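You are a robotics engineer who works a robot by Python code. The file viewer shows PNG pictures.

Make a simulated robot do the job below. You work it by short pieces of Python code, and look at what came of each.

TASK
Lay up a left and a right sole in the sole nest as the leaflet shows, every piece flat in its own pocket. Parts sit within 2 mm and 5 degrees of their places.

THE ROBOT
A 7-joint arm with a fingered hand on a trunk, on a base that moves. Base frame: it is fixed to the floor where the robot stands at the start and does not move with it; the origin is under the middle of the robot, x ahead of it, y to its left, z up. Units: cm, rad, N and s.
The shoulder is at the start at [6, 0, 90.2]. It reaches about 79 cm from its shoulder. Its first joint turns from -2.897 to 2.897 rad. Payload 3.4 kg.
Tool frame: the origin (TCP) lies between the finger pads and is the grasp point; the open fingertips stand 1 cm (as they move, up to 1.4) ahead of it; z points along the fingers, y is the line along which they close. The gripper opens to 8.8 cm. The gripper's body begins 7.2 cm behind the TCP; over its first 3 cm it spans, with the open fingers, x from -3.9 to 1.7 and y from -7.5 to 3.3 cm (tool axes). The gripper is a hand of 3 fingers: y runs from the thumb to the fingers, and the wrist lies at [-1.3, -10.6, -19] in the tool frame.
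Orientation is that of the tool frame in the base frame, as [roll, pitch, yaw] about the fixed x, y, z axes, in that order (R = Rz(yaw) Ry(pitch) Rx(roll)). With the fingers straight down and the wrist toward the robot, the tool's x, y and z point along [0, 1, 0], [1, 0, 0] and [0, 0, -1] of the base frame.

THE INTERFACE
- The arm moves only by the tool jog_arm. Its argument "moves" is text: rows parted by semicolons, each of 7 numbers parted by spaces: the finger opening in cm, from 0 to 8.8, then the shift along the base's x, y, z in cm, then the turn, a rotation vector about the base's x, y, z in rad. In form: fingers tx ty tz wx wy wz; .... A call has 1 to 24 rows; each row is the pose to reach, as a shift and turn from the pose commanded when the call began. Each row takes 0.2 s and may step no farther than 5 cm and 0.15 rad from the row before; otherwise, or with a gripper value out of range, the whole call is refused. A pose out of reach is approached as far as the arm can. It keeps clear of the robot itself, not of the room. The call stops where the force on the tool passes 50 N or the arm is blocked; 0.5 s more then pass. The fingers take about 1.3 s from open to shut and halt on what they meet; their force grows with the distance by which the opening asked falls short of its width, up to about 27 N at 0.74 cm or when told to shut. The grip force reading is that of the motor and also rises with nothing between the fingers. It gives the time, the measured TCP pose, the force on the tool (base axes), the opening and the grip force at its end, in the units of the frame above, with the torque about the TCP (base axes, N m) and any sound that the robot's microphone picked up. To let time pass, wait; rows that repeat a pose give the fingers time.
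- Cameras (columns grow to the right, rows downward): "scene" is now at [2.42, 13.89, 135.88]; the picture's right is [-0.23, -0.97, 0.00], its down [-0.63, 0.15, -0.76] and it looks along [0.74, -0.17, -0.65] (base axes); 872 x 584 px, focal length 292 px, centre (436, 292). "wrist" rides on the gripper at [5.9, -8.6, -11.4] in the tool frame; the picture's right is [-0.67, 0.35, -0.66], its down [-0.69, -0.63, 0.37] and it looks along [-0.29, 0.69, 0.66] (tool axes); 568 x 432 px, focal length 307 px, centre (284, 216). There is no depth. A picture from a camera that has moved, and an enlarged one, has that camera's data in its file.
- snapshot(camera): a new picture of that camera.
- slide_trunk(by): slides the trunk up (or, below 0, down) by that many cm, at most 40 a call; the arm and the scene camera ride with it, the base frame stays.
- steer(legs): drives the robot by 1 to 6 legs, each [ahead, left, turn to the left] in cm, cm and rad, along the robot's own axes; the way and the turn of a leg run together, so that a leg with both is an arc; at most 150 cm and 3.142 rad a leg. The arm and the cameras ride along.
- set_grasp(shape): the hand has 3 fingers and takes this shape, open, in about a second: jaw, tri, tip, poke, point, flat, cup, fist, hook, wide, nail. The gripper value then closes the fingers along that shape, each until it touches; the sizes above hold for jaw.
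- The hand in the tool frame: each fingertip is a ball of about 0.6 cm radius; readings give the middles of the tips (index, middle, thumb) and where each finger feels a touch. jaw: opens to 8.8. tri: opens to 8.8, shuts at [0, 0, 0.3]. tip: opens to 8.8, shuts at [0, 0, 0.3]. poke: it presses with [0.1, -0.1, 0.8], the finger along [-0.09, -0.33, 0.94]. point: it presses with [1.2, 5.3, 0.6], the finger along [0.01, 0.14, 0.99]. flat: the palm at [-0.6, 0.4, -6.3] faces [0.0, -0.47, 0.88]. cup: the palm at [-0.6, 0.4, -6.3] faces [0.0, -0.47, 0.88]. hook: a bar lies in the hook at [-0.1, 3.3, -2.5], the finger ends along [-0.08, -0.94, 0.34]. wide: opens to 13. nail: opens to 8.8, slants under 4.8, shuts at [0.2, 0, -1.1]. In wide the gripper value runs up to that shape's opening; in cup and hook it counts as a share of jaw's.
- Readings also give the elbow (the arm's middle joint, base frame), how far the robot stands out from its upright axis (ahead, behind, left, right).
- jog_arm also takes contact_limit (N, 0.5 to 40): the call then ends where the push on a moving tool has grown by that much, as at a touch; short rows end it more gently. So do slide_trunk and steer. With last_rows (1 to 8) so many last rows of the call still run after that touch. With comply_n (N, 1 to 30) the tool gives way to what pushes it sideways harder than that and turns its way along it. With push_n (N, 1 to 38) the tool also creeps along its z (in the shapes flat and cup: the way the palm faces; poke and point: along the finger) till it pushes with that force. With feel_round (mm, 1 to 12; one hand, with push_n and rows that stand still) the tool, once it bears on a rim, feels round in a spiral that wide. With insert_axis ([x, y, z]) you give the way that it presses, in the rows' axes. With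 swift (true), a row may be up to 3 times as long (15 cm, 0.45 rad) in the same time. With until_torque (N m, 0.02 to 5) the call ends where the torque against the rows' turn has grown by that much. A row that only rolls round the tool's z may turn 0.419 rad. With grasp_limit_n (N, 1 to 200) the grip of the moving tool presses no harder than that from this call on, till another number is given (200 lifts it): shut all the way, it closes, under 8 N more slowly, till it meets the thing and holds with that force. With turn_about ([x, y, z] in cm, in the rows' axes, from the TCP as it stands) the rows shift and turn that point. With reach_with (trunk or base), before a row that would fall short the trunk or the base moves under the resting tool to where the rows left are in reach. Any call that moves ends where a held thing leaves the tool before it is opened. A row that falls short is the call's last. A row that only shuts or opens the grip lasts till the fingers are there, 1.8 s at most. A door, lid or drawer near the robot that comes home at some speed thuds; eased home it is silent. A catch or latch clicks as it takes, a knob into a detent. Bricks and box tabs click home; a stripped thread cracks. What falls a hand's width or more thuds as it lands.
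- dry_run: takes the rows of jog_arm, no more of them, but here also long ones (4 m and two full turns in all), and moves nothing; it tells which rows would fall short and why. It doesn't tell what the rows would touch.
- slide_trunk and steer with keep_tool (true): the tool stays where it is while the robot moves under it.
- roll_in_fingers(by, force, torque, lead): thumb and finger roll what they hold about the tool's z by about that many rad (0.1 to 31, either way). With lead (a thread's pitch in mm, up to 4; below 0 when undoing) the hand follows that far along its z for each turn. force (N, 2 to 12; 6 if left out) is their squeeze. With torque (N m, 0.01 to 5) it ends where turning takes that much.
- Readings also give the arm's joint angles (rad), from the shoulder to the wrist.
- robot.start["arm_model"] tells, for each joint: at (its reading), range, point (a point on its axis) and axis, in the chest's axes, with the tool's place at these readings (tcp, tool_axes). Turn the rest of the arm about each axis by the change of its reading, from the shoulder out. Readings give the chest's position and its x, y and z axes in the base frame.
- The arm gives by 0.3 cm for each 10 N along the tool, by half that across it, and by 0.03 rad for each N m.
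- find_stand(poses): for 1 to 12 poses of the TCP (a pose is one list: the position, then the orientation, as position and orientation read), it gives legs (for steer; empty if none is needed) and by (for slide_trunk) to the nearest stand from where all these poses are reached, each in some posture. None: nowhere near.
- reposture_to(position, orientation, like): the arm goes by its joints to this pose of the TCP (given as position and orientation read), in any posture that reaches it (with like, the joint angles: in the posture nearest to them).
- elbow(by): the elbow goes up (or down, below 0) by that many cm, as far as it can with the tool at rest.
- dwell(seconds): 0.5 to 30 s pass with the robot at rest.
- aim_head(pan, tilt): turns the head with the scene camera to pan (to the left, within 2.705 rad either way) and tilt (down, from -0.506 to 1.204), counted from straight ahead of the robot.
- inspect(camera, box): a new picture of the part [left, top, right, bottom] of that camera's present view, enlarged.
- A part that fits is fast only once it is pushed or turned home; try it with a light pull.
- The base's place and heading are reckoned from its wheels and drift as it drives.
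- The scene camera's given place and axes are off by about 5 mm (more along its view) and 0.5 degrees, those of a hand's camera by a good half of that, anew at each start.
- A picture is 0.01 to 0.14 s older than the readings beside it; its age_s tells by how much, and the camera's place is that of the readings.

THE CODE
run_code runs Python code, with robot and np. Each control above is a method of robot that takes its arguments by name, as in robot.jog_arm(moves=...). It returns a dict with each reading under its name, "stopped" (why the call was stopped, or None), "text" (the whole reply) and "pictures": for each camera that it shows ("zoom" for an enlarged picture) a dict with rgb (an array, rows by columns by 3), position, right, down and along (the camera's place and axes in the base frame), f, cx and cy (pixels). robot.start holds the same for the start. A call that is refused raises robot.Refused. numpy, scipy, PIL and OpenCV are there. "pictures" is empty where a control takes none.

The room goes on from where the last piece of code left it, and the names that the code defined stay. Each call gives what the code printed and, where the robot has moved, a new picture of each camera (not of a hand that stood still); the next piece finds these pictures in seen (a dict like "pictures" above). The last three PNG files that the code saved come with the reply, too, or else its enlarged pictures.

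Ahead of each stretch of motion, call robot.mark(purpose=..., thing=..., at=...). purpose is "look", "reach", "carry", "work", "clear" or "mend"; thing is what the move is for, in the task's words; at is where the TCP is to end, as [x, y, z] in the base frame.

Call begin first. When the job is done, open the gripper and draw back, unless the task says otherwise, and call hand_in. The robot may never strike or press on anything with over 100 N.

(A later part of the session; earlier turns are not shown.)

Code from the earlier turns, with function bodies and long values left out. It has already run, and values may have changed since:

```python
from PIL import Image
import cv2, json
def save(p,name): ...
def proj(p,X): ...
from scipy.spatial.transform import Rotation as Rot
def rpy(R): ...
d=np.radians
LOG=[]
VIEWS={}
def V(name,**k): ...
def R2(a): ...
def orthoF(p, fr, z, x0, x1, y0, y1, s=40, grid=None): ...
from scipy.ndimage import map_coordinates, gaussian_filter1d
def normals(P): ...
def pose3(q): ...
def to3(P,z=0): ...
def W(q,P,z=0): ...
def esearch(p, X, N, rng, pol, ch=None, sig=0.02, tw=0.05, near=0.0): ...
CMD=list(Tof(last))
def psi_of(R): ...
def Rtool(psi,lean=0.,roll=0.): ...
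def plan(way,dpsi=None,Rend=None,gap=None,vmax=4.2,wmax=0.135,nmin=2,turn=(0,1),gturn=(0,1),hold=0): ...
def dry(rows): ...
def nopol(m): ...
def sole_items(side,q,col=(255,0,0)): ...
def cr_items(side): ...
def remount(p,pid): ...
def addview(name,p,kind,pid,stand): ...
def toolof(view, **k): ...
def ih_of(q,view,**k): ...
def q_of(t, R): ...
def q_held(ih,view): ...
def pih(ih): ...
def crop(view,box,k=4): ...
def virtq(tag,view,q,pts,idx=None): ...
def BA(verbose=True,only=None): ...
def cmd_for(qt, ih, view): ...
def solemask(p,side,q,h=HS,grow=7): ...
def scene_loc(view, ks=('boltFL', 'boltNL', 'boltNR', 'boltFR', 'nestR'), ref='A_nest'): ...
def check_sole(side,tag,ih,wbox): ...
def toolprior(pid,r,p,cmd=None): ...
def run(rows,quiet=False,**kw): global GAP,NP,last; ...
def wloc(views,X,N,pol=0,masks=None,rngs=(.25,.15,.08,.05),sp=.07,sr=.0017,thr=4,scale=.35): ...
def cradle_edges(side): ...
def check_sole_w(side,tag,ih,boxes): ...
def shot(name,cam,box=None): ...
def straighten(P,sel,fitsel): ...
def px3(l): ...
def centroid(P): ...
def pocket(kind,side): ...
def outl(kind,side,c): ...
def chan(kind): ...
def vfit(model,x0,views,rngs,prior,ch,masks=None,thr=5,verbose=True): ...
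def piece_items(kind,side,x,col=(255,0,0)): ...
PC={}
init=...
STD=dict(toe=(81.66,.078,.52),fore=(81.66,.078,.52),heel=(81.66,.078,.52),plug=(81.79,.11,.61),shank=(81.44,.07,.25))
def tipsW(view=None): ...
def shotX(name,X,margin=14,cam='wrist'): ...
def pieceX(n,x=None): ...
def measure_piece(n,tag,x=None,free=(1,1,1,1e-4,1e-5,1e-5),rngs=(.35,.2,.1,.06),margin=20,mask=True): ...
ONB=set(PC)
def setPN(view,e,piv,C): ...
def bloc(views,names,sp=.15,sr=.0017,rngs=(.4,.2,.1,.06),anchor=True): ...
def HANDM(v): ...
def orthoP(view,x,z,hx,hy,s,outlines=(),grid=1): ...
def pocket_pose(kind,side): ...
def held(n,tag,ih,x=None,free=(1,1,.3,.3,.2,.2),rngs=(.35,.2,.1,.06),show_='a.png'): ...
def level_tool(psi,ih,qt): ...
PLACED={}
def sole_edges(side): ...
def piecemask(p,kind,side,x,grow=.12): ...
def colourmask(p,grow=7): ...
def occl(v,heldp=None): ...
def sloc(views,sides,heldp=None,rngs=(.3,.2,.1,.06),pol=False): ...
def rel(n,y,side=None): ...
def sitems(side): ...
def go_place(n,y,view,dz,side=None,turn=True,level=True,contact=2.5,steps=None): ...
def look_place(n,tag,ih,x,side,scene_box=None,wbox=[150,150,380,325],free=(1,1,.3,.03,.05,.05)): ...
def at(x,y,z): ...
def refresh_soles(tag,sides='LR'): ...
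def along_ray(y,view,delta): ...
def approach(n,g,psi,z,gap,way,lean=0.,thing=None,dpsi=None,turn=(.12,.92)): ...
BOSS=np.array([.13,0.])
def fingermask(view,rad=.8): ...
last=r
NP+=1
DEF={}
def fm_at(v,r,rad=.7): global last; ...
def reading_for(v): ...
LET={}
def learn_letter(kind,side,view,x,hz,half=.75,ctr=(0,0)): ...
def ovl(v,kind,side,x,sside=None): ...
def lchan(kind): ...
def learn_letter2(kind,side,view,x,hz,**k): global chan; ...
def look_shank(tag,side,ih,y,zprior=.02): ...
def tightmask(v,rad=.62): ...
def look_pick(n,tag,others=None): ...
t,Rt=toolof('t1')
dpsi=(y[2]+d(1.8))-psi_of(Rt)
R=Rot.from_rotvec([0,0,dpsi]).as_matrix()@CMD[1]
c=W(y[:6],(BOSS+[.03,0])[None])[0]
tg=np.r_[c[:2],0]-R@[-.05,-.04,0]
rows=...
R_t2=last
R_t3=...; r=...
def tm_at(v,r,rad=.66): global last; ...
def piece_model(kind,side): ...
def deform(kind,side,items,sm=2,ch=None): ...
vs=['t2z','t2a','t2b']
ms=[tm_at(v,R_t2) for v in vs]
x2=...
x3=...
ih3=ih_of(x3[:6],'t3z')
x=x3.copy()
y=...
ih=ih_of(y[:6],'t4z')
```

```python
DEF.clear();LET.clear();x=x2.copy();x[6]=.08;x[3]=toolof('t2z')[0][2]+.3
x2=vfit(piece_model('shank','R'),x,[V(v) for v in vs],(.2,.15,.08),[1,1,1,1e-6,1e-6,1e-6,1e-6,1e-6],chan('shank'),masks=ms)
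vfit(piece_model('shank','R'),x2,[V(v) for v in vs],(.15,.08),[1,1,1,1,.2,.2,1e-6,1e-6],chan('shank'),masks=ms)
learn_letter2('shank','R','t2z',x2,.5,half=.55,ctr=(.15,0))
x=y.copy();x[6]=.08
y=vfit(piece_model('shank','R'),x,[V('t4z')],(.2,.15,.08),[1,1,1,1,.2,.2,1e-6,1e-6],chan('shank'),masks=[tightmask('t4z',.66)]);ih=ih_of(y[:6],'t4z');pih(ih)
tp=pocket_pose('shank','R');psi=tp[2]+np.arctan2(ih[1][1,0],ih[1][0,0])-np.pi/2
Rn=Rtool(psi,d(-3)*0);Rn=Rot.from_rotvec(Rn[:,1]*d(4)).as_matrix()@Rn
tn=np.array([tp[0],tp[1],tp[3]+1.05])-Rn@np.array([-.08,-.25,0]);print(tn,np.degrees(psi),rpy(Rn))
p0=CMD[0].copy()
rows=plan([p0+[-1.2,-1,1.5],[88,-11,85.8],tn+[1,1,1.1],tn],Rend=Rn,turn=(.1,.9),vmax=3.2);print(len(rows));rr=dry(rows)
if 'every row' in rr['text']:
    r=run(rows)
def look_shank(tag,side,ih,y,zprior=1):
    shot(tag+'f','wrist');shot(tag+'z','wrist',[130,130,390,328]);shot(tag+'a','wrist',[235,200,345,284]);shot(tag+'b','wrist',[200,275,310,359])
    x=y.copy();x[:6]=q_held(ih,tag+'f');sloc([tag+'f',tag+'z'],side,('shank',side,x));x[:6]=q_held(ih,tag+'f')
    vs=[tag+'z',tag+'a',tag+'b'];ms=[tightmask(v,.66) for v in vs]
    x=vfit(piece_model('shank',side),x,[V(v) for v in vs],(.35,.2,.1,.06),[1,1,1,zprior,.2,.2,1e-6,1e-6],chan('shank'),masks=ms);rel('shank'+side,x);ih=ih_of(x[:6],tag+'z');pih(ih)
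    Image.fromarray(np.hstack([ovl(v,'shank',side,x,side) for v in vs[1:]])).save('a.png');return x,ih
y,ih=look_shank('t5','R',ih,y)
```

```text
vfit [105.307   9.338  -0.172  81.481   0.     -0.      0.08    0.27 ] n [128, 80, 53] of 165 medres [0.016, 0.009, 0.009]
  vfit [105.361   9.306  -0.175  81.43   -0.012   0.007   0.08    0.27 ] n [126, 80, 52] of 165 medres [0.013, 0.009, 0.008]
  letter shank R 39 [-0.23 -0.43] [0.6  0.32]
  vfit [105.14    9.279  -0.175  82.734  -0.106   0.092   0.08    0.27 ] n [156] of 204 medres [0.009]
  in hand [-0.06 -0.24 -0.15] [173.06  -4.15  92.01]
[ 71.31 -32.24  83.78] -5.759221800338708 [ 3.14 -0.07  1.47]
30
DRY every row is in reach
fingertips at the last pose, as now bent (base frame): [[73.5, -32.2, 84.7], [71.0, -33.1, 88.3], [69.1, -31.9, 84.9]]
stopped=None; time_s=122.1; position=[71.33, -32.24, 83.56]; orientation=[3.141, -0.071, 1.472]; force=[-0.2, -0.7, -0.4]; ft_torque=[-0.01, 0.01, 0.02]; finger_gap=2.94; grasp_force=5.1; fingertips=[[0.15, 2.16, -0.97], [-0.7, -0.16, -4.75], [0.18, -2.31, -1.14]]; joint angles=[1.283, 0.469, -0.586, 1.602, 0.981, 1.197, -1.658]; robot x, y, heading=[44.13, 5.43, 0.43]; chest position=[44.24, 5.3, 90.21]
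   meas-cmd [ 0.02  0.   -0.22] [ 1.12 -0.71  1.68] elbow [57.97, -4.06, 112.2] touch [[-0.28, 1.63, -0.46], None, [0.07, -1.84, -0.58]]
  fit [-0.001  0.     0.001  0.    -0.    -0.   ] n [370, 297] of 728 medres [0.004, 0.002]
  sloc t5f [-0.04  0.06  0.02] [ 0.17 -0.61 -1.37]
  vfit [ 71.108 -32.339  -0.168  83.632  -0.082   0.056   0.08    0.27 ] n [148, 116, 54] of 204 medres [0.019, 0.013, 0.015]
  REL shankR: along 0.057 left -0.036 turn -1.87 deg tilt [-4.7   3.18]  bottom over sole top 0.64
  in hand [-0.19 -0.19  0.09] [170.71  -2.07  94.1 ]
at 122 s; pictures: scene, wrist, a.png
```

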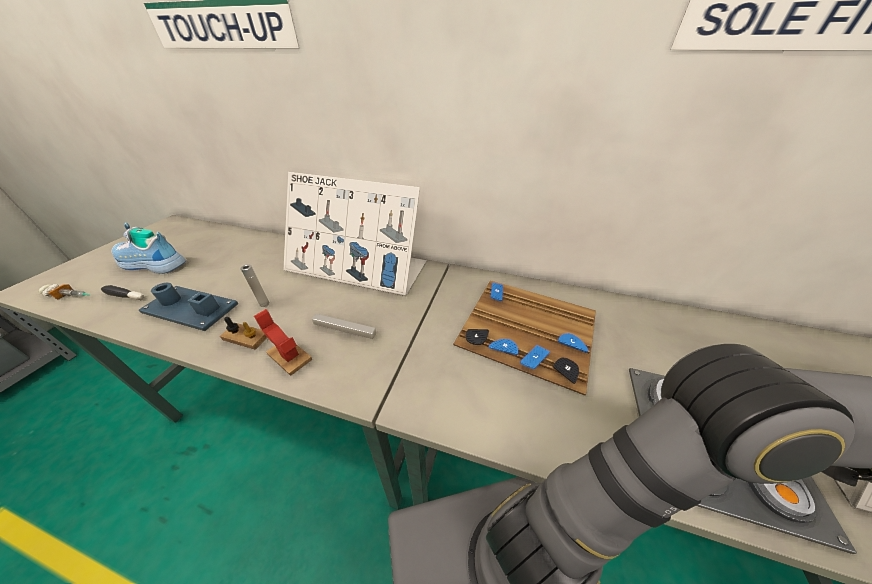

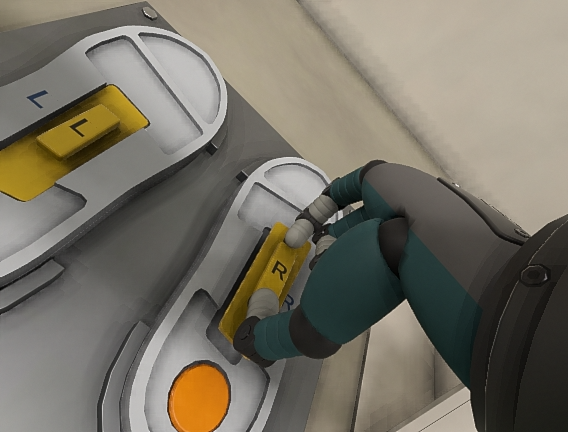

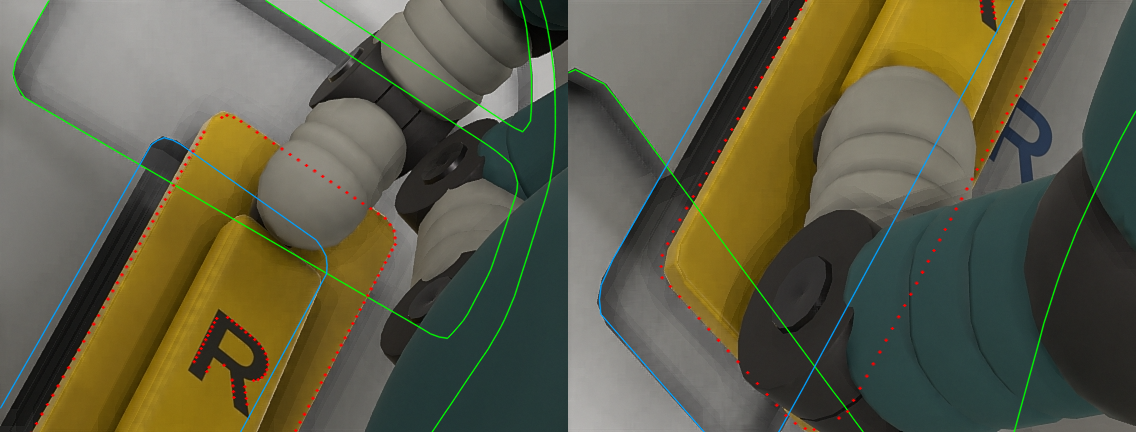

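```python
CMD[0]=toolof('t5z')[0].copy();tp=pocket_pose('shank','R')
qt=np.r_[tp[:2]+R2(tp[2])@[-.01,.01],tp[2],y[3]-.38,y[4]*.6,y[5]*.2]
tn,Rn=cmd_for(qt,ih,'t5z');print(tn-CMD[0],np.degrees(Rot.from_matrix(Rn@CMD[1].T).as_rotvec()))
r=run(plan([tn],Rend=Rn,nmin=3))
y,ih=look_shank('t6','R',ih,y)
```

```text
[-0.07  0.06 -0.37] [ 1.94 -2.42  1.92]
stopped=None; time_s=123.2; position=[71.14, -32.29, 83.26]; orientation=[3.1, -0.111, 1.509]; force=[-0.5, -0.2, 0.0]; ft_torque=[-0.02, 0.01, -0.01]; finger_gap=2.94; grasp_force=5.2; fingertips=[[0.15, 2.16, -0.97], [-0.7, -0.16, -4.75], [0.18, -2.31, -1.14]]; joint angles=[1.335, 0.51, -0.564, 1.574, 1.026, 1.267, -1.709]; robot x, y, heading=[44.13, 5.43, 0.43]; chest position=[44.24, 5.29, 90.21]
   meas-cmd [-0.1  -0.17 -0.11] [ 3.77 -2.29  1.47] elbow [57.63, -4.75, 111.56] touch [[-0.27, 1.72, -0.55], None, [0.02, -1.86, -0.56]]
  fit [-0.001  0.     0.001 -0.    -0.     0.   ] n [340, 299] of 728 medres [0.004, 0.002]
  sloc t6f [-0.04 -0.    0.05] [-0.47 -0.57 -0.23]
  vfit [ 70.979 -32.333  -0.133  83.26   -0.057   0.008   0.08    0.27 ] n [149, 116, 57] of 204 medres [0.017, 0.012, 0.014]
  REL shankR: along -0.071 left -0.048 turn 0.15 deg tilt [-3.27  0.47]  bottom over sole top 0.27
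  in hand [-0.18 -0.2   0.07] [170.19  -2.01  94.1 ]
at 123 s; pictures: scene, wrist, a.png
```

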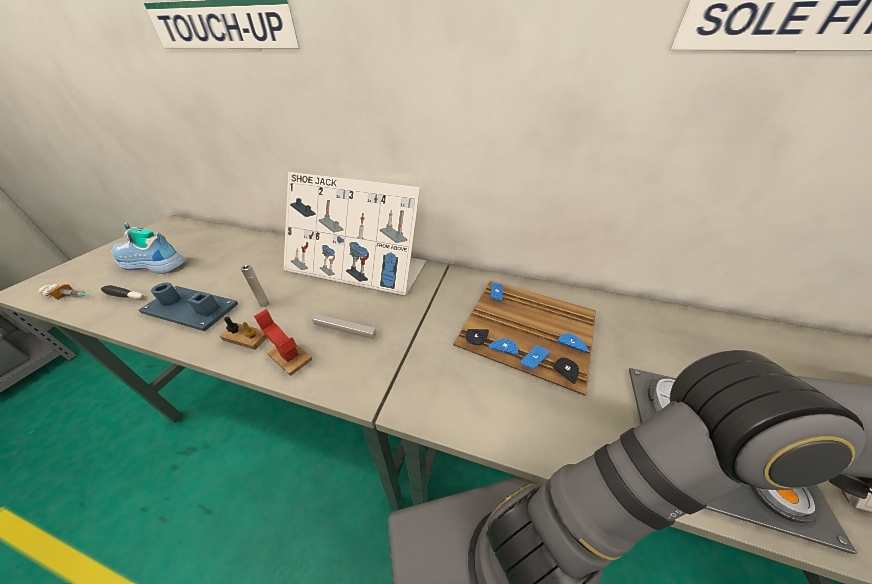

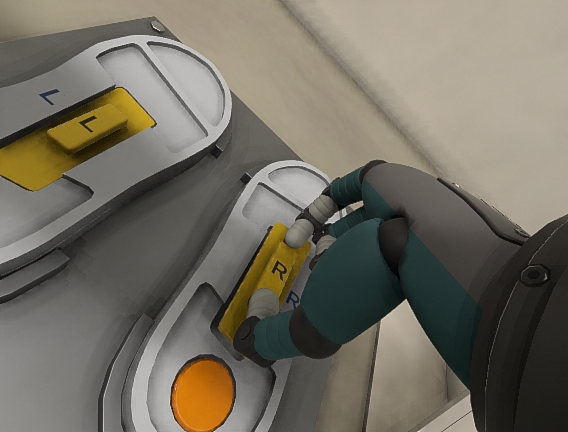

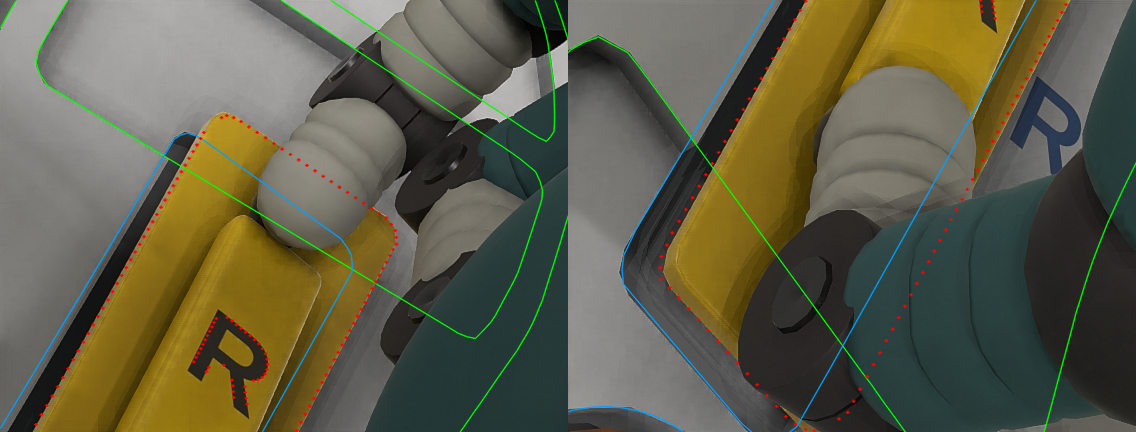

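```python
CMD[0]=toolof('t6z')[0].copy();R=CMD[1].copy();p0=CMD[0]+np.r_[R2(tp[2])@[.05,.06],0]
r=run([(0.,p0+[0,0,-dz],R) for dz in (.05,.25,.45,.6,.75,.9,1.05,1.15,1.25)],contact_limit=2);print(CMD[0]-p0)
shot('t7a','wrist',[235,200,345,284]);shot('t7b','wrist',[200,275,310,359])
Image.fromarray(np.hstack([VIEWS[v]['p']['rgb'] for v in ('t7a','t7b')])).save('a.png')
```

```text
STOPPED stopped in row 6: the force on the tool changed by as much as was asked; the commanded pose now lies on the row's line, as far along as the tool got
stopped=stopped in row 6: the force on the tool changed by as much as was asked; the commanded pose now lies on the row's line, as far along as the tool got; time_s=124.9; position=[71.32, -32.13, 82.69]; orientation=[3.096, -0.113, 1.509]; force=[-0.2, -1.4, 0.0]; ft_torque=[0.01, 0.0, -0.02]; finger_gap=3.0; grasp_force=5.2; fingertips=[[0.15, 2.16, -0.97], [-0.7, -0.16, -4.75], [0.08, -2.31, -1.01]]; joint angles=[1.337, 0.515, -0.559, 1.583, 1.031, 1.257, -1.717]; robot x, y, heading=[44.13, 5.43, 0.43]; chest position=[44.23, 5.28, 90.21]
touch [[-0.16, 1.78, -0.45], None, [-0.19, -1.8, -0.54]]
[ 0.    0.   -0.67]
at 125 s; pictures: scene, wrist, a.png
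```

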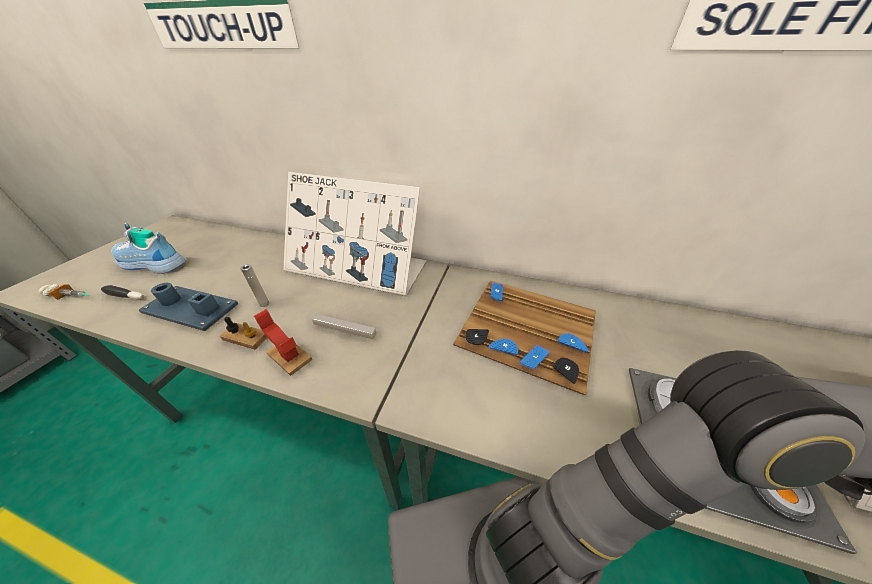

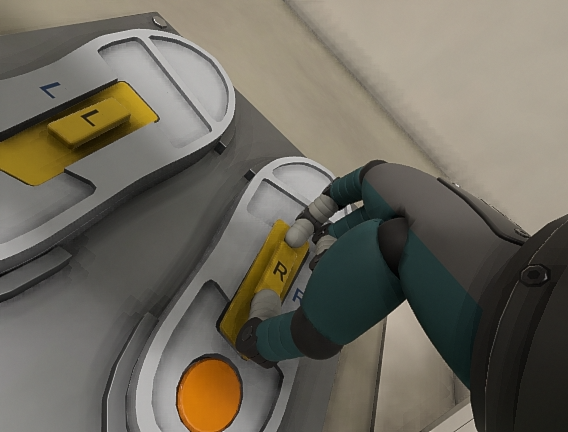

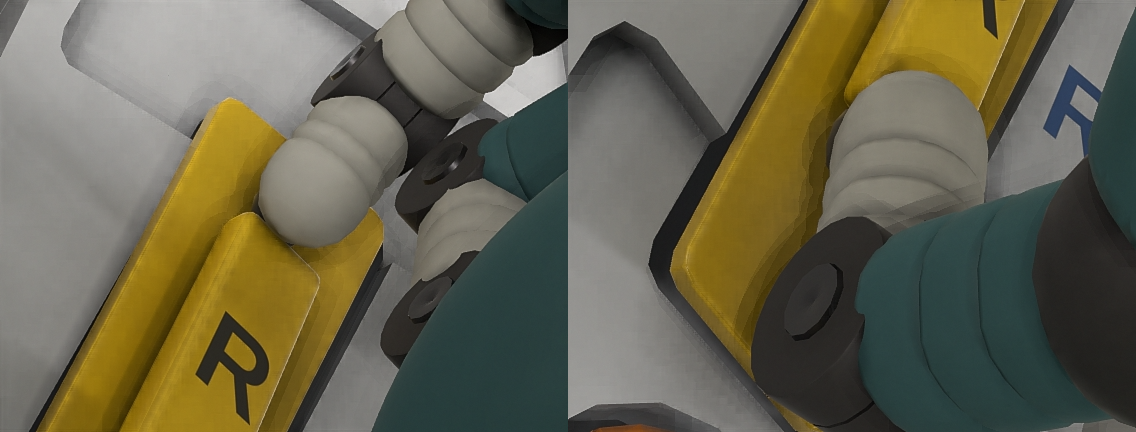

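```python
y,ih=look_shank('t8','R',ih,y)
P=outl('shank','R',.08)[0];X=W(y[:6],P,-.27);i,j=P[:,0].argmax(),P[:,0].argmin();print('far bottom',X[i,2]-82.72,'near bottom',X[j,2]-82.72)
```

```text
fit [-0.002  0.     0.001 -0.    -0.    -0.   ] n [334, 258] of 728 medres [0.004, 0.002]
  sloc t8f [-0.18 -0.03  0.12] [-0.13 -0.46 -0.89]
  vfit [ 71.041 -32.289  -0.107  82.727   0.097  -0.027   0.08    0.27 ] n [148, 116, 58] of 204 medres [0.014, 0.007, 0.01]
  REL shankR: along -0.016 left 0.005 turn 1.65 deg tilt [ 5.53 -1.57]  bottom over sole top -0.26
  in hand [-0.16 -0.19  0.07] [179.1   -1.28  92.49]
far bottom -0.2972586417060654 near bottom -0.401024999971753
at 125 s; pictures: a.png
```

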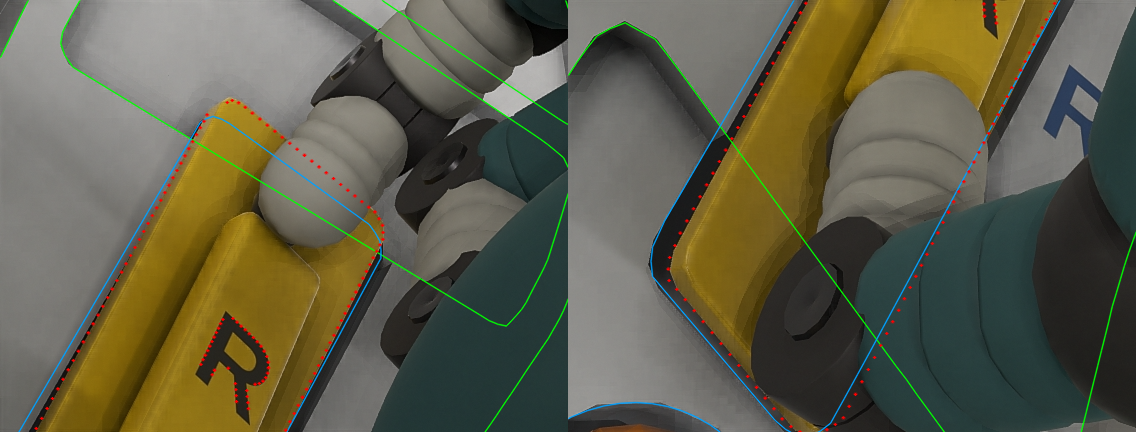

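```python
CMD[0]=toolof('t8z')[0].copy();R=Rot.from_rotvec([0,0,d(-1.3)]).as_matrix()@CMD[1];p0=CMD[0]+np.r_[R2(tp[2])@[0,-.06],0]
r=run([(0.,p0+[0,0,.04],R)]*2+[(0.,p0+[0,0,-dz],R) for dz in (.1,.25,.4,.55,.65,.75)],contact_limit=2.5);print(CMD[0]-p0)
y,ih=look_shank('t9','R',ih,y)
X=W(y[:6],P,-.27);print('bottom range',X[:,2].min()-82.72,X[:,2].max()-82.72)
```

```text
STOPPED stopped in row 8: the force on the tool changed by as much as was asked; the commanded pose now lies on the row's line, as far along as the tool got
stopped=stopped in row 8: the force on the tool changed by as much as was asked; the commanded pose now lies on the row's line, as far along as the tool got; time_s=127.0; position=[71.39, -32.17, 82.43]; orientation=[3.097, -0.112, 1.492]; force=[-1.0, 0.6, 0.4]; ft_torque=[0.0, 0.02, 0.0]; finger_gap=3.02; grasp_force=5.6; fingertips=[[0.15, 2.16, -0.97], [-0.7, -0.16, -4.75], [0.15, -2.2, -1.22]]; joint angles=[1.335, 0.517, -0.557, 1.597, 1.04, 1.237, -1.714]; robot x, y, heading=[44.13, 5.43, 0.43]; chest position=[44.23, 5.3, 90.21]
touch [[-0.21, 1.87, -0.52], None, [-0.21, -1.78, -0.59]]
[ 0.    0.   -0.39]
  fit [-0.001  0.     0.     0.    -0.    -0.   ] n [333, 257] of 728 medres [0.004, 0.002]
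  sloc t9f [-0.15  0.02  0.02] [ 0.25 -1.   -4.01]
  vfit [ 71.752 -32.735  -0.125  81.515  -0.09   -0.035   0.08    0.27 ] n [146, 109, 43] of 204 medres [0.011, 0.006, 0.009]
  REL shankR: along 0.749 left -0.342 turn 0.63 deg tilt [-5.16 -2.  ]  bottom over sole top -1.48
  in hand [-0.66  0.46  0.88] [168.6    0.33  91.94]
bottom range -1.7247967888614966 -1.202053014447074
at 127 s; pictures: scene, wrist, a.png
```

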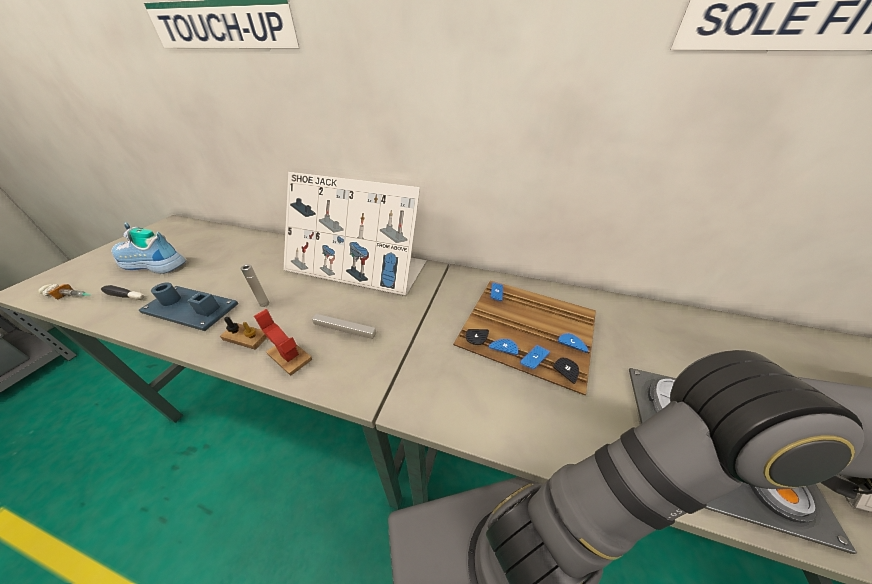

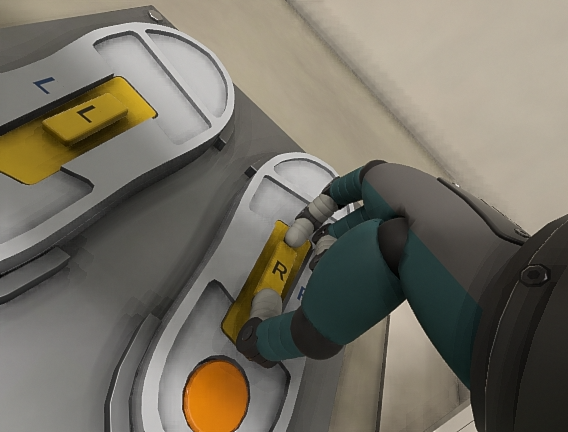

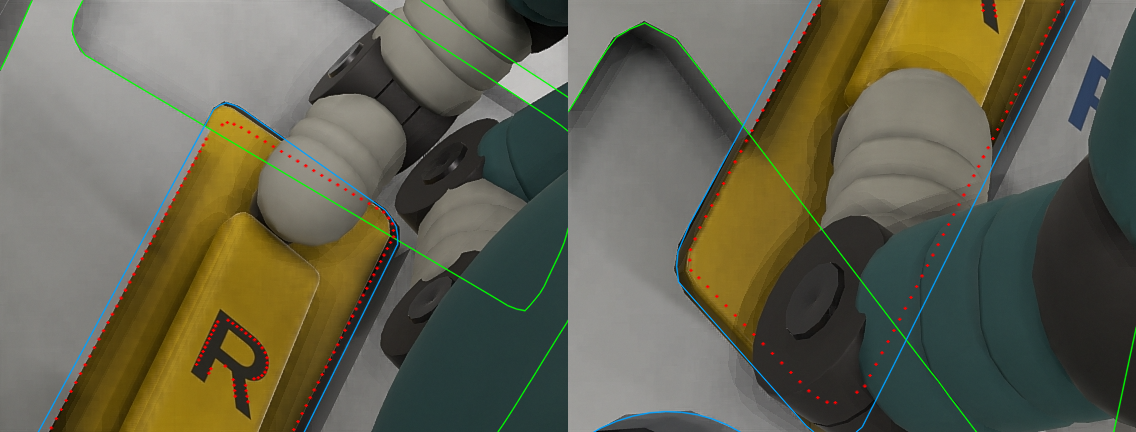

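```python
robot.mark(purpose='clear',thing='right shank',at=[float(CMD[0][0]),float(CMD[0][1]),86.])
p0=CMD[0]+[0,0,.03];R=CMD[1].copy()
r=run([(4.3,p0,R),(4.4,p0+[0,0,.8],R),(4.4,p0+[.2,.2,2.2],R),(4.4,p0+[.6,.8,3.4],R)])
shot('t10f','wrist');shot('t10z','wrist',[110,200,350,383]);save(VIEWS['t10z']['p'],'a.png')
tp=pocket_pose('shank','R');x=np.r_[tp[:3],tp[3]-.32,0,0,.08,.27];PLACED['shank','R']=x;ONB.discard('shankR')
sloc(['t10f','t10z'],'R');CMD[0]=toolof('t10z')[0].copy()
save(dict(rgb=ovl('t10z','shank','R',x,'R')),'b.png')
```

```text
stopped=None; time_s=129.2; position=[71.98, -31.36, 85.67]; orientation=[3.097, -0.112, 1.492]; force=[-0.7, -0.4, 0.8]; ft_torque=[0.0, -0.04, 0.02]; finger_gap=4.38; grasp_force=0.0; fingertips=[[0.06, 2.83, -0.99], [-0.74, -0.29, -3.97], [-0.02, -2.9, -1.23]]; joint angles=[1.3, 0.443, -0.572, 1.583, 0.99, 1.265, -1.63]; robot x, y, heading=[44.13, 5.43, 0.43]; chest position=[44.24, 5.3, 90.21]
   meas-cmd [ 0.15  0.05 -0.19] [ 4.47 -5.42  6.83] elbow [57.12, -3.61, 112.44] touch None
  fit [-0.003 -0.    -0.001 -0.    -0.    -0.   ] n [330, 210] of 728 medres [0.005, 0.002]
  sloc t10f [-0.01  0.08 -0.02] [-0.19 -1.69 -4.04]
at 129 s; pictures: scene, wrist, a.png, b.png
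```

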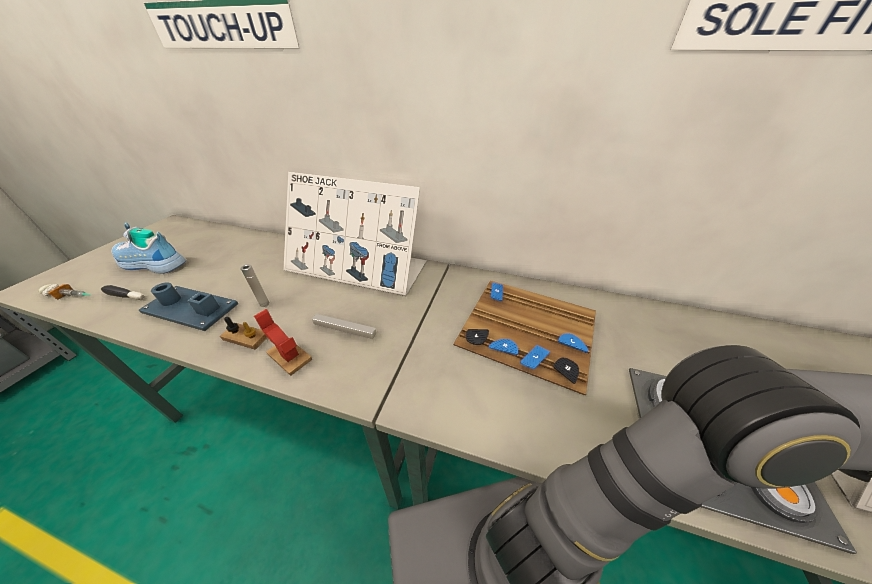

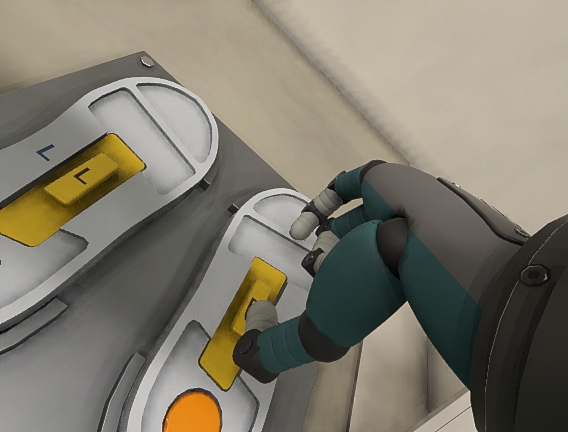

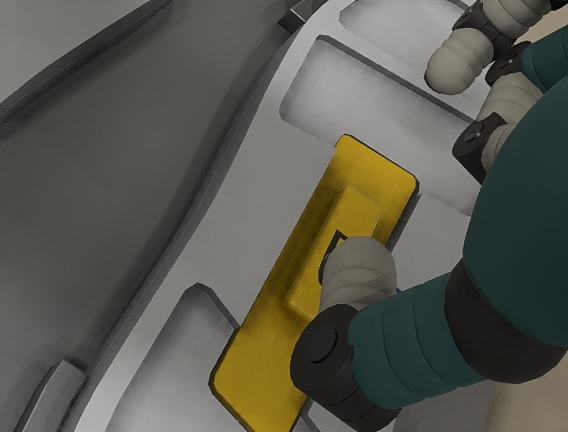

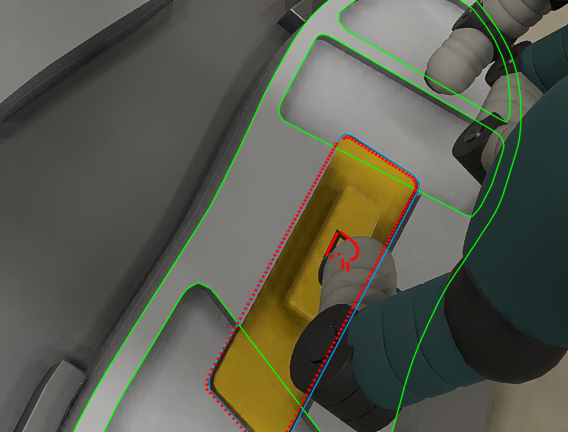

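```python
fr=np.array([86.,8,d(-14)])
im=orthoF(V('A_board'),fr,81.2,-5,5,-16,15,s=38,grid=1)
def tofr(X): return (X[:,:2]-fr[:2])@R2(fr[2])
for n in ('heelL','toeR','foreL','heelR'):
    k,s=init[n][:2];L=tofr(W(PC[n][:6],outl(k,s,.08)[0]));cv2.polylines(im,[np.round((np.c_[(15-L[:,1])*38,(5-L[:,0])*38])).astype(np.int32)],True,(255,0,0),1,cv2.LINE_AA);print(n,tofr(PC[n][None,:2]),np.degrees(PC[n][2]))
fr2=np.array([104.,8,d(-14)]);im2=orthoF(V('A_board'),fr2,81.2,-5,5,-16,15,s=38,grid=1)
L=(W(PC['foreR'][:6],outl('fore','R',.08)[0])[:,:2]-fr2[:2])@R2(fr2[2]);cv2.polylines(im2,[np.round((np.c_[(15-L[:,1])*38,(5-L[:,0])*38])).astype(np.int32)],True,(255,0,0),1,cv2.LINE_AA);print((PC['foreR'][:2]-fr2[:2])@R2(fr2[2]))
Image.fromarray(np.vstack([im2,im])).save('a.png')
def chord(kind,side,ang,off=(0,0)):
    P,N=outl(kind,side,.08);N=normals(gaussian_filter1d(P,2,axis=0,mode='wrap'));u=np.array([np.cos(ang),np.sin(ang)]);v=np.array([-u[1],u[0]]);a=(P-off)@v;out=[]
    for i in range(len(P)):
        j=(i+1)%len(P)
        if a[i]*a[j]<0: X=P[i]+(P[j]-P[i])*a[i]/(a[i]-a[j]);sg=np.sign((X-off)@u);out.append((sg,X,np.degrees(np.arctan2(sg*N[i]@v,sg*N[i]@u))))
    out.sort(key=lambda t:-t[0]);return (out[0][1]+out[1][1])/2,np.linalg.norm(out[0][1]-out[1][1]),round(out[0][2],1),round(out[1][2],1)
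for a in (-95,-99,-103): print('heelL',a,chord('heel','L',d(a)))
for a in (-85,-81,-77): print('heelR',a,chord('heel','R',d(a)))
for a in (-92,-97,-102): print('foreL',a,chord('fore','L',d(a)))
for a in (5,8,12,15): print('foreR',a,chord('fore','R',d(a)))
for a in (-5,-10,-16,-22): print('toeL',a,chord('toe','L',d(a)))
```

```text
heelL [[ 0.06 10.71]] -4.974427162861589
toeR [[-0.05  3.72]] -22.937619038074356
foreL [[-0.15 -3.3 ]] 71.30101109003526
heelR [[ -0.28 -10.3 ]] 153.0778634055595
[1.07 6.86]
heelL -95 (array([0.01, 0.17]), np.float64(5.04501743172304), np.float64(-6.6), np.float64(4.1))
heelL -99 (array([0.03, 0.19]), np.float64(5.0568463868279565), np.float64(-4.2), np.float64(6.6))
heelL -103 (array([0.05, 0.2 ]), np.float64(5.08650422696963), np.float64(-2.0), np.float64(9.0))
heelR -85 (array([ 0.01, -0.17]), np.float64(5.04501743172304), np.float64(-5.5), np.float64(5.3))
heelR -81 (array([ 0.03, -0.19]), np.float64(5.056846386827956), np.float64(-8.1), np.float64(2.6))
heelR -77 (array([ 0.05, -0.2 ]), np.float64(5.0865042269696294), np.float64(-10.6), np.float64(0.2))
foreL -92 (array([-0.  , -0.06]), np.float64(6.685033555291658), np.float64(-4.4), np.float64(7.4))
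foreL -97 (array([-0.  , -0.03]), np.float64(6.723262027114202), np.float64(-0.1), np.float64(11.3))
foreL -102 (array([0., 0.]), np.float64(6.807970000652685), np.float64(5.0), np.float64(12.2))
foreR 5 (array([-0.02, -0.  ]), np.float64(3.2202351902781072), np.float64(11.1), np.float64(10.7))
foreR 8 (array([-0.02, -0.  ]), np.float64(3.1922245826883633), np.float64(8.1), np.float64(7.7))
foreR 12 (array([-0.02, -0.  ]), np.float64(3.169254014595378), np.float64(4.1), np.float64(3.7))
foreR 15 (array([-0.02, -0.  ]), np.float64(3.162271271928537), np.float64(1.1), np.float64(0.7))
toeL -5 (array([ 0.32, -0.03]), np.float64(3.87978926103678), np.float64(-17.6), np.float64(-11.5))
toeL -10 (array([ 0.3 , -0.05]), np.float64(3.791524103630818), np.float64(-16.2), np.float64(-6.5))
toeL -16 (array([ 0.27, -0.08]), np.float64(3.7252280863656297), np.float64(-11.7), np.float64(-0.5))
toeL -22 (array([ 0.24, -0.1 ]), np.float64(3.704902278768994), np.float64(-10.0), np.float64(5.5))
at 129 s; pictures: a.png
```

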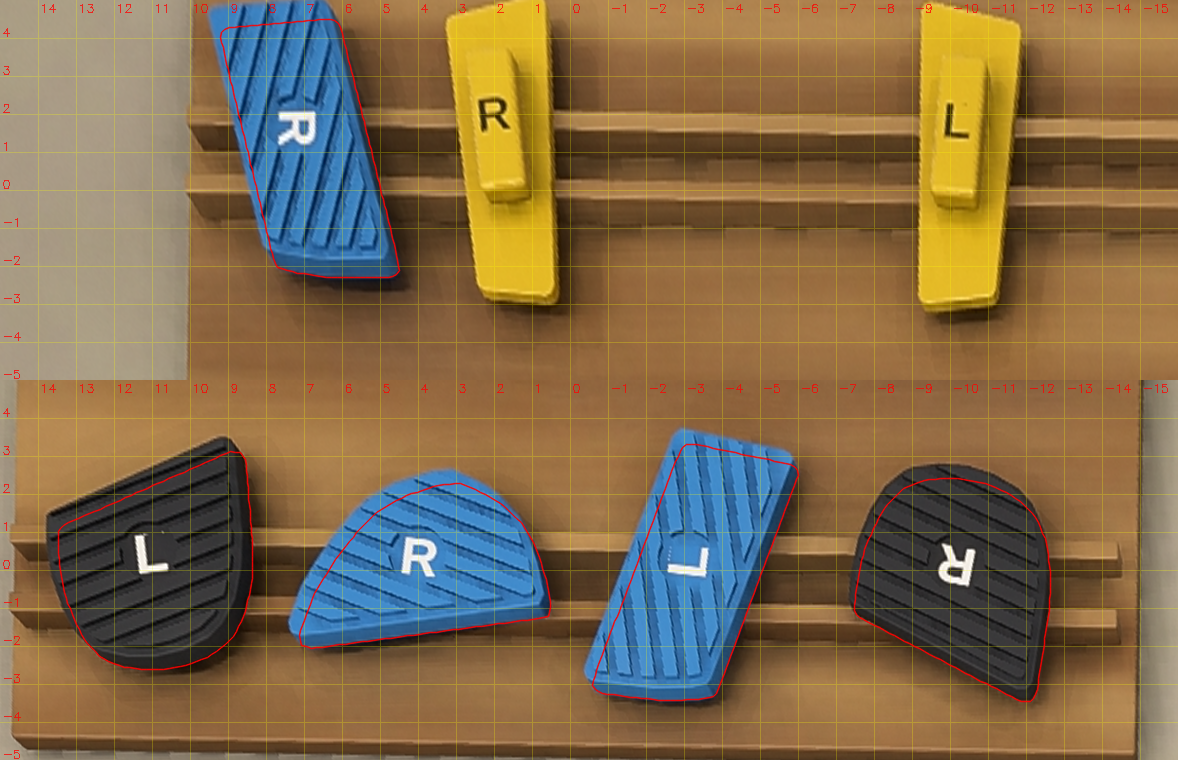

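```python
robot.mark(purpose='reach',thing='left heel pad',at=[88.7,18.5,82.])
r=robot.set_grasp(shape='tip');last=r;LOG.append(r);NP+=1;GAP=8.8
g=chord('heel','L',d(-99))[0]
r=approach('heelL',g,PC['heelL'][2]+d(-99),84.0,5.9,[[83,-8,88]],thing='left heel pad',turn=(.05,.92))
def lchan(kind):
    def f(p):
        im=p['rgb'].astype(np.float32);r,g,b=im[...,0],im[...,1],im[...,2]
        if kind in('toe','fore'): return (b-r)
        if kind=='shank': return ((r+2*g)/3-b)
        if kind=='plug': return r-b
        return -r
    return f
if r: y=look_pick('heelL','u1');refresh_soles('u1s')
```

```text
rows 23
DRY every row is in reach
fingertips at the last pose, as now bent (base frame): [[87.6, 13.8, 83.9], [88.2, 19.1, 88.1], [90.1, 23.4, 83.9]]
stopped=None; time_s=135.4; position=[88.81, 18.55, 84.06]; orientation=[3.139, -0.002, -0.238]; force=[0.9, -0.3, 0.6]; ft_torque=[0.0, 0.02, 0.0]; finger_gap=5.96; grasp_force=0.2; fingertips=[[0.0, 3.44, 0.24], [-0.78, -0.34, -3.9], [-0.08, -3.55, 0.3]]; joint angles=[0.503, 0.635, 0.796, 1.449, -0.801, 1.81, 2.595]; robot x, y, heading=[44.13, 5.43, 0.43]; chest position=[44.13, 5.56, 90.16]
   meas-cmd [ 0.11 -0.01  0.06] [-3.   -1.32  5.9 ] elbow [67.18, 9.18, 109.82] touch None
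  vfit [88.734 18.507 -0.153 81.66   0.     0.     0.078  0.52 ] n [48] of 120 medres [0.02]
  piece minus known [0.08 0.13] -3.82 tool [88.77 18.57 84.01] cmd [88.7  18.56 84.  ]
  bolts 2 res 0.1
  sole L moved [-0.01 -0.01] 0.06 from nest [-0.05  0.05] -0.07
  sole R moved [ 0.01 -0.03] 0.28 from nest [-0.04  0.08] 0.26
at 135 s; pictures: scene, wrist, a.png
```

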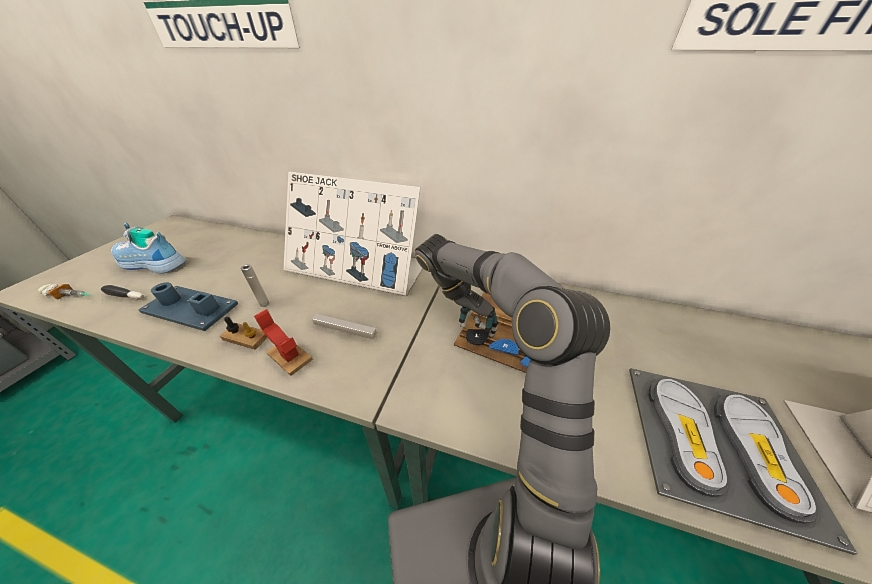

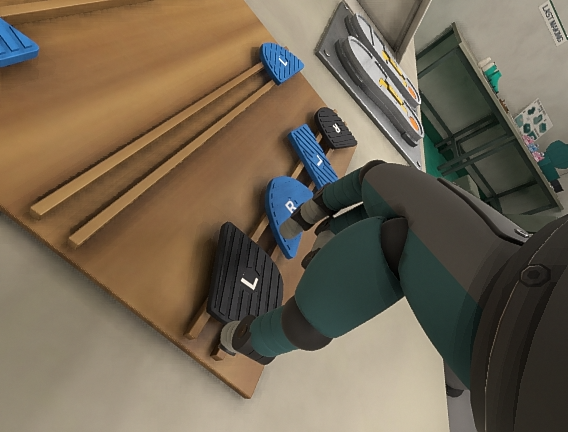

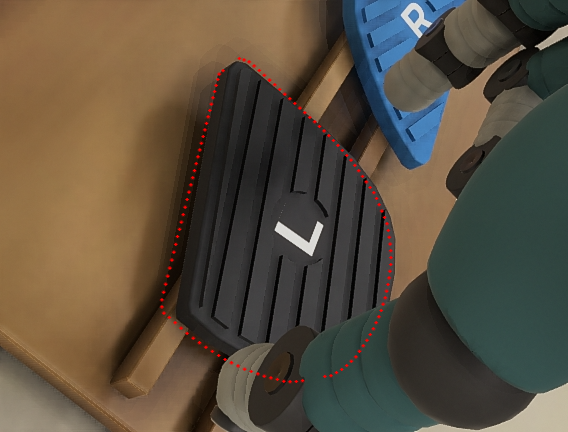

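```python
import inspect as _i
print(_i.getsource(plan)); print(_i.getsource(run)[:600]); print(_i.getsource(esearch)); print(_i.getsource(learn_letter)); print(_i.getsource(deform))
p=V('u1');im=p['rgb'].astype(np.float32);print(im.shape)
r,g,b=im[...,0],im[...,1],im[...,2]
def nrm(a): 
    lo,hi=np.percentile(a,[1,99]);return np.repeat(np.clip((a-lo)/(hi-lo)*255,0,255).astype(np.uint8)[...,None],3,2)
A=np.clip(255*(im/255)**.5,0,255).astype(np.uint8)
Image.fromarray(np.vstack([np.hstack([ovl('u1','heel','L',PC['heelL']),A]),np.hstack([nrm(r-b),nrm((r-b)/(r+g+b+30))])])).save('a.png')
```

```text
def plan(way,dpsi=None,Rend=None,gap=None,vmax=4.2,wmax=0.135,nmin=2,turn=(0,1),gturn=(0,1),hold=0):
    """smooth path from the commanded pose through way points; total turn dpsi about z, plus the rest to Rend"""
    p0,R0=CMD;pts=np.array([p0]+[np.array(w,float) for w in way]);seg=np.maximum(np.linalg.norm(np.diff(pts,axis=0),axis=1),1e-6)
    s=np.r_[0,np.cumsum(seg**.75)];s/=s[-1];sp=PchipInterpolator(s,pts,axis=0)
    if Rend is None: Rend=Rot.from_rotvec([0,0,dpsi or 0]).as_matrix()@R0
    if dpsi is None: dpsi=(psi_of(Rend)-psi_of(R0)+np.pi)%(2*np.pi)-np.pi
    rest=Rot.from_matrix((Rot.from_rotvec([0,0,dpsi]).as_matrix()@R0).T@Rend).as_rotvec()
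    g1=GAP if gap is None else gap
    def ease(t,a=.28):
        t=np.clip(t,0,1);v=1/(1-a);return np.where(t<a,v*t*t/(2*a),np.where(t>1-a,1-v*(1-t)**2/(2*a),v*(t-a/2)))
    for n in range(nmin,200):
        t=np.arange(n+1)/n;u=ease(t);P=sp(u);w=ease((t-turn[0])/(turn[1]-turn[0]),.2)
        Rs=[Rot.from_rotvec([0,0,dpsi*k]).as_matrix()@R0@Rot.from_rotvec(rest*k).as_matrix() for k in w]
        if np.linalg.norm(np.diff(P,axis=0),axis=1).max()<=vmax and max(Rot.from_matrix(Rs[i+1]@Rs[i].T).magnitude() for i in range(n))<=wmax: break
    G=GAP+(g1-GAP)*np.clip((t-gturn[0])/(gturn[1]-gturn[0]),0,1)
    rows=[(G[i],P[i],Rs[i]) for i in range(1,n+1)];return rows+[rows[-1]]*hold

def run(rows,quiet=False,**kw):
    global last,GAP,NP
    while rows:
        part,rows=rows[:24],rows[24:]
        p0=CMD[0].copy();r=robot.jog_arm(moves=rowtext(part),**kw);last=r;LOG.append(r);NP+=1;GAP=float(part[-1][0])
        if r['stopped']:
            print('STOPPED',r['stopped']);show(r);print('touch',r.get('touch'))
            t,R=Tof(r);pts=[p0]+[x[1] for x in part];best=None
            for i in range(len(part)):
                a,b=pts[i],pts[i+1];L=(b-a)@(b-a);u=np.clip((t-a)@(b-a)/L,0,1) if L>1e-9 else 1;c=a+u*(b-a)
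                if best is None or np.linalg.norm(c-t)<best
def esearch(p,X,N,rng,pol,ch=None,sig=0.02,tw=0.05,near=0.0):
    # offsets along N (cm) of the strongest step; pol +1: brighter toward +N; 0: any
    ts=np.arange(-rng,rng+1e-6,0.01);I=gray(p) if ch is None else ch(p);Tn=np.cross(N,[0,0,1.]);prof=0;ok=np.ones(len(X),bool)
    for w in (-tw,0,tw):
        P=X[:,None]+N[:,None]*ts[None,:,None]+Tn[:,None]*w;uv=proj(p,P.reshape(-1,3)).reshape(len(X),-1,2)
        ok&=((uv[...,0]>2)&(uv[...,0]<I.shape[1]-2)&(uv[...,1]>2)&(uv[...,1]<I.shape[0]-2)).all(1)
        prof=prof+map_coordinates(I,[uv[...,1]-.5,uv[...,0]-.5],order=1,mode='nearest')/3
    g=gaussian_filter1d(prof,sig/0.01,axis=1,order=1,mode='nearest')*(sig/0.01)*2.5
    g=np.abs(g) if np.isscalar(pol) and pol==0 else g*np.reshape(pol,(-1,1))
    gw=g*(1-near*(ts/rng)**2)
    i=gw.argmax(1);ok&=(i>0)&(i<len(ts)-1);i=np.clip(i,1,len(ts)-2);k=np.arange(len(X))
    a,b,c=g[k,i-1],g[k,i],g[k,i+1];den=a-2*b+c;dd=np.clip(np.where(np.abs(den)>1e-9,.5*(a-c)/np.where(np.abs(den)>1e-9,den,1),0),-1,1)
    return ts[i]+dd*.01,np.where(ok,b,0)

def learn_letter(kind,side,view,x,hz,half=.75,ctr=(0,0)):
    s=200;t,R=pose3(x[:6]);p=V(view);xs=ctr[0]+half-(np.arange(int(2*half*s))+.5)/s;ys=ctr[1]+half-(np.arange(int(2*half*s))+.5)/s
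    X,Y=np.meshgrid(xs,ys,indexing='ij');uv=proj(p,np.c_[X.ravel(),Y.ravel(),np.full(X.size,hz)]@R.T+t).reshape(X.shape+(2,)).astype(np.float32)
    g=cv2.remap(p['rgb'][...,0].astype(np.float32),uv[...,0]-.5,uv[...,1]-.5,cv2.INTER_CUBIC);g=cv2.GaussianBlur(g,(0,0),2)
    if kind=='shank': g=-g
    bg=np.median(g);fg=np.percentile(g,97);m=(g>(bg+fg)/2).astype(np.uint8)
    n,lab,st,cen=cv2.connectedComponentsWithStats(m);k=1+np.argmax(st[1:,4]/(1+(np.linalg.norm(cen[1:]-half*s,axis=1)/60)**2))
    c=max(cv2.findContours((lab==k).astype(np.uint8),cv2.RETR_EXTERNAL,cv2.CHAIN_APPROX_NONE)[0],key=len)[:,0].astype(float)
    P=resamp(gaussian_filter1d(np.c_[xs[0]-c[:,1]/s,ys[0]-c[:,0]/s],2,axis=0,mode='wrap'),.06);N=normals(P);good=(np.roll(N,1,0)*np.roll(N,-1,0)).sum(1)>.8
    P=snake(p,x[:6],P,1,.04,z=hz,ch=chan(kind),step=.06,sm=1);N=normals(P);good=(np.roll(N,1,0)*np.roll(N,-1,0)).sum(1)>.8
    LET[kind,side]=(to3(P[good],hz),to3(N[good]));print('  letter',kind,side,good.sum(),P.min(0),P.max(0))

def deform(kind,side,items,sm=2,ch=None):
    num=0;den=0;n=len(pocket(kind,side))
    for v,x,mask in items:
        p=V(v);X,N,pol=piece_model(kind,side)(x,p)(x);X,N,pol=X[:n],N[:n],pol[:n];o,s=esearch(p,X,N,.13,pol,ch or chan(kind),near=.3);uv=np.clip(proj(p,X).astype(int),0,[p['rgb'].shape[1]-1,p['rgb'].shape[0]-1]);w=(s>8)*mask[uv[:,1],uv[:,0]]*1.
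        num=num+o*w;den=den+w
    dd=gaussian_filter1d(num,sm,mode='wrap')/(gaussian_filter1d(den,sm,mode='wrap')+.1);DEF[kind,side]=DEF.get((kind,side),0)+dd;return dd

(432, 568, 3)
at 135 s; pictures: a.png
```

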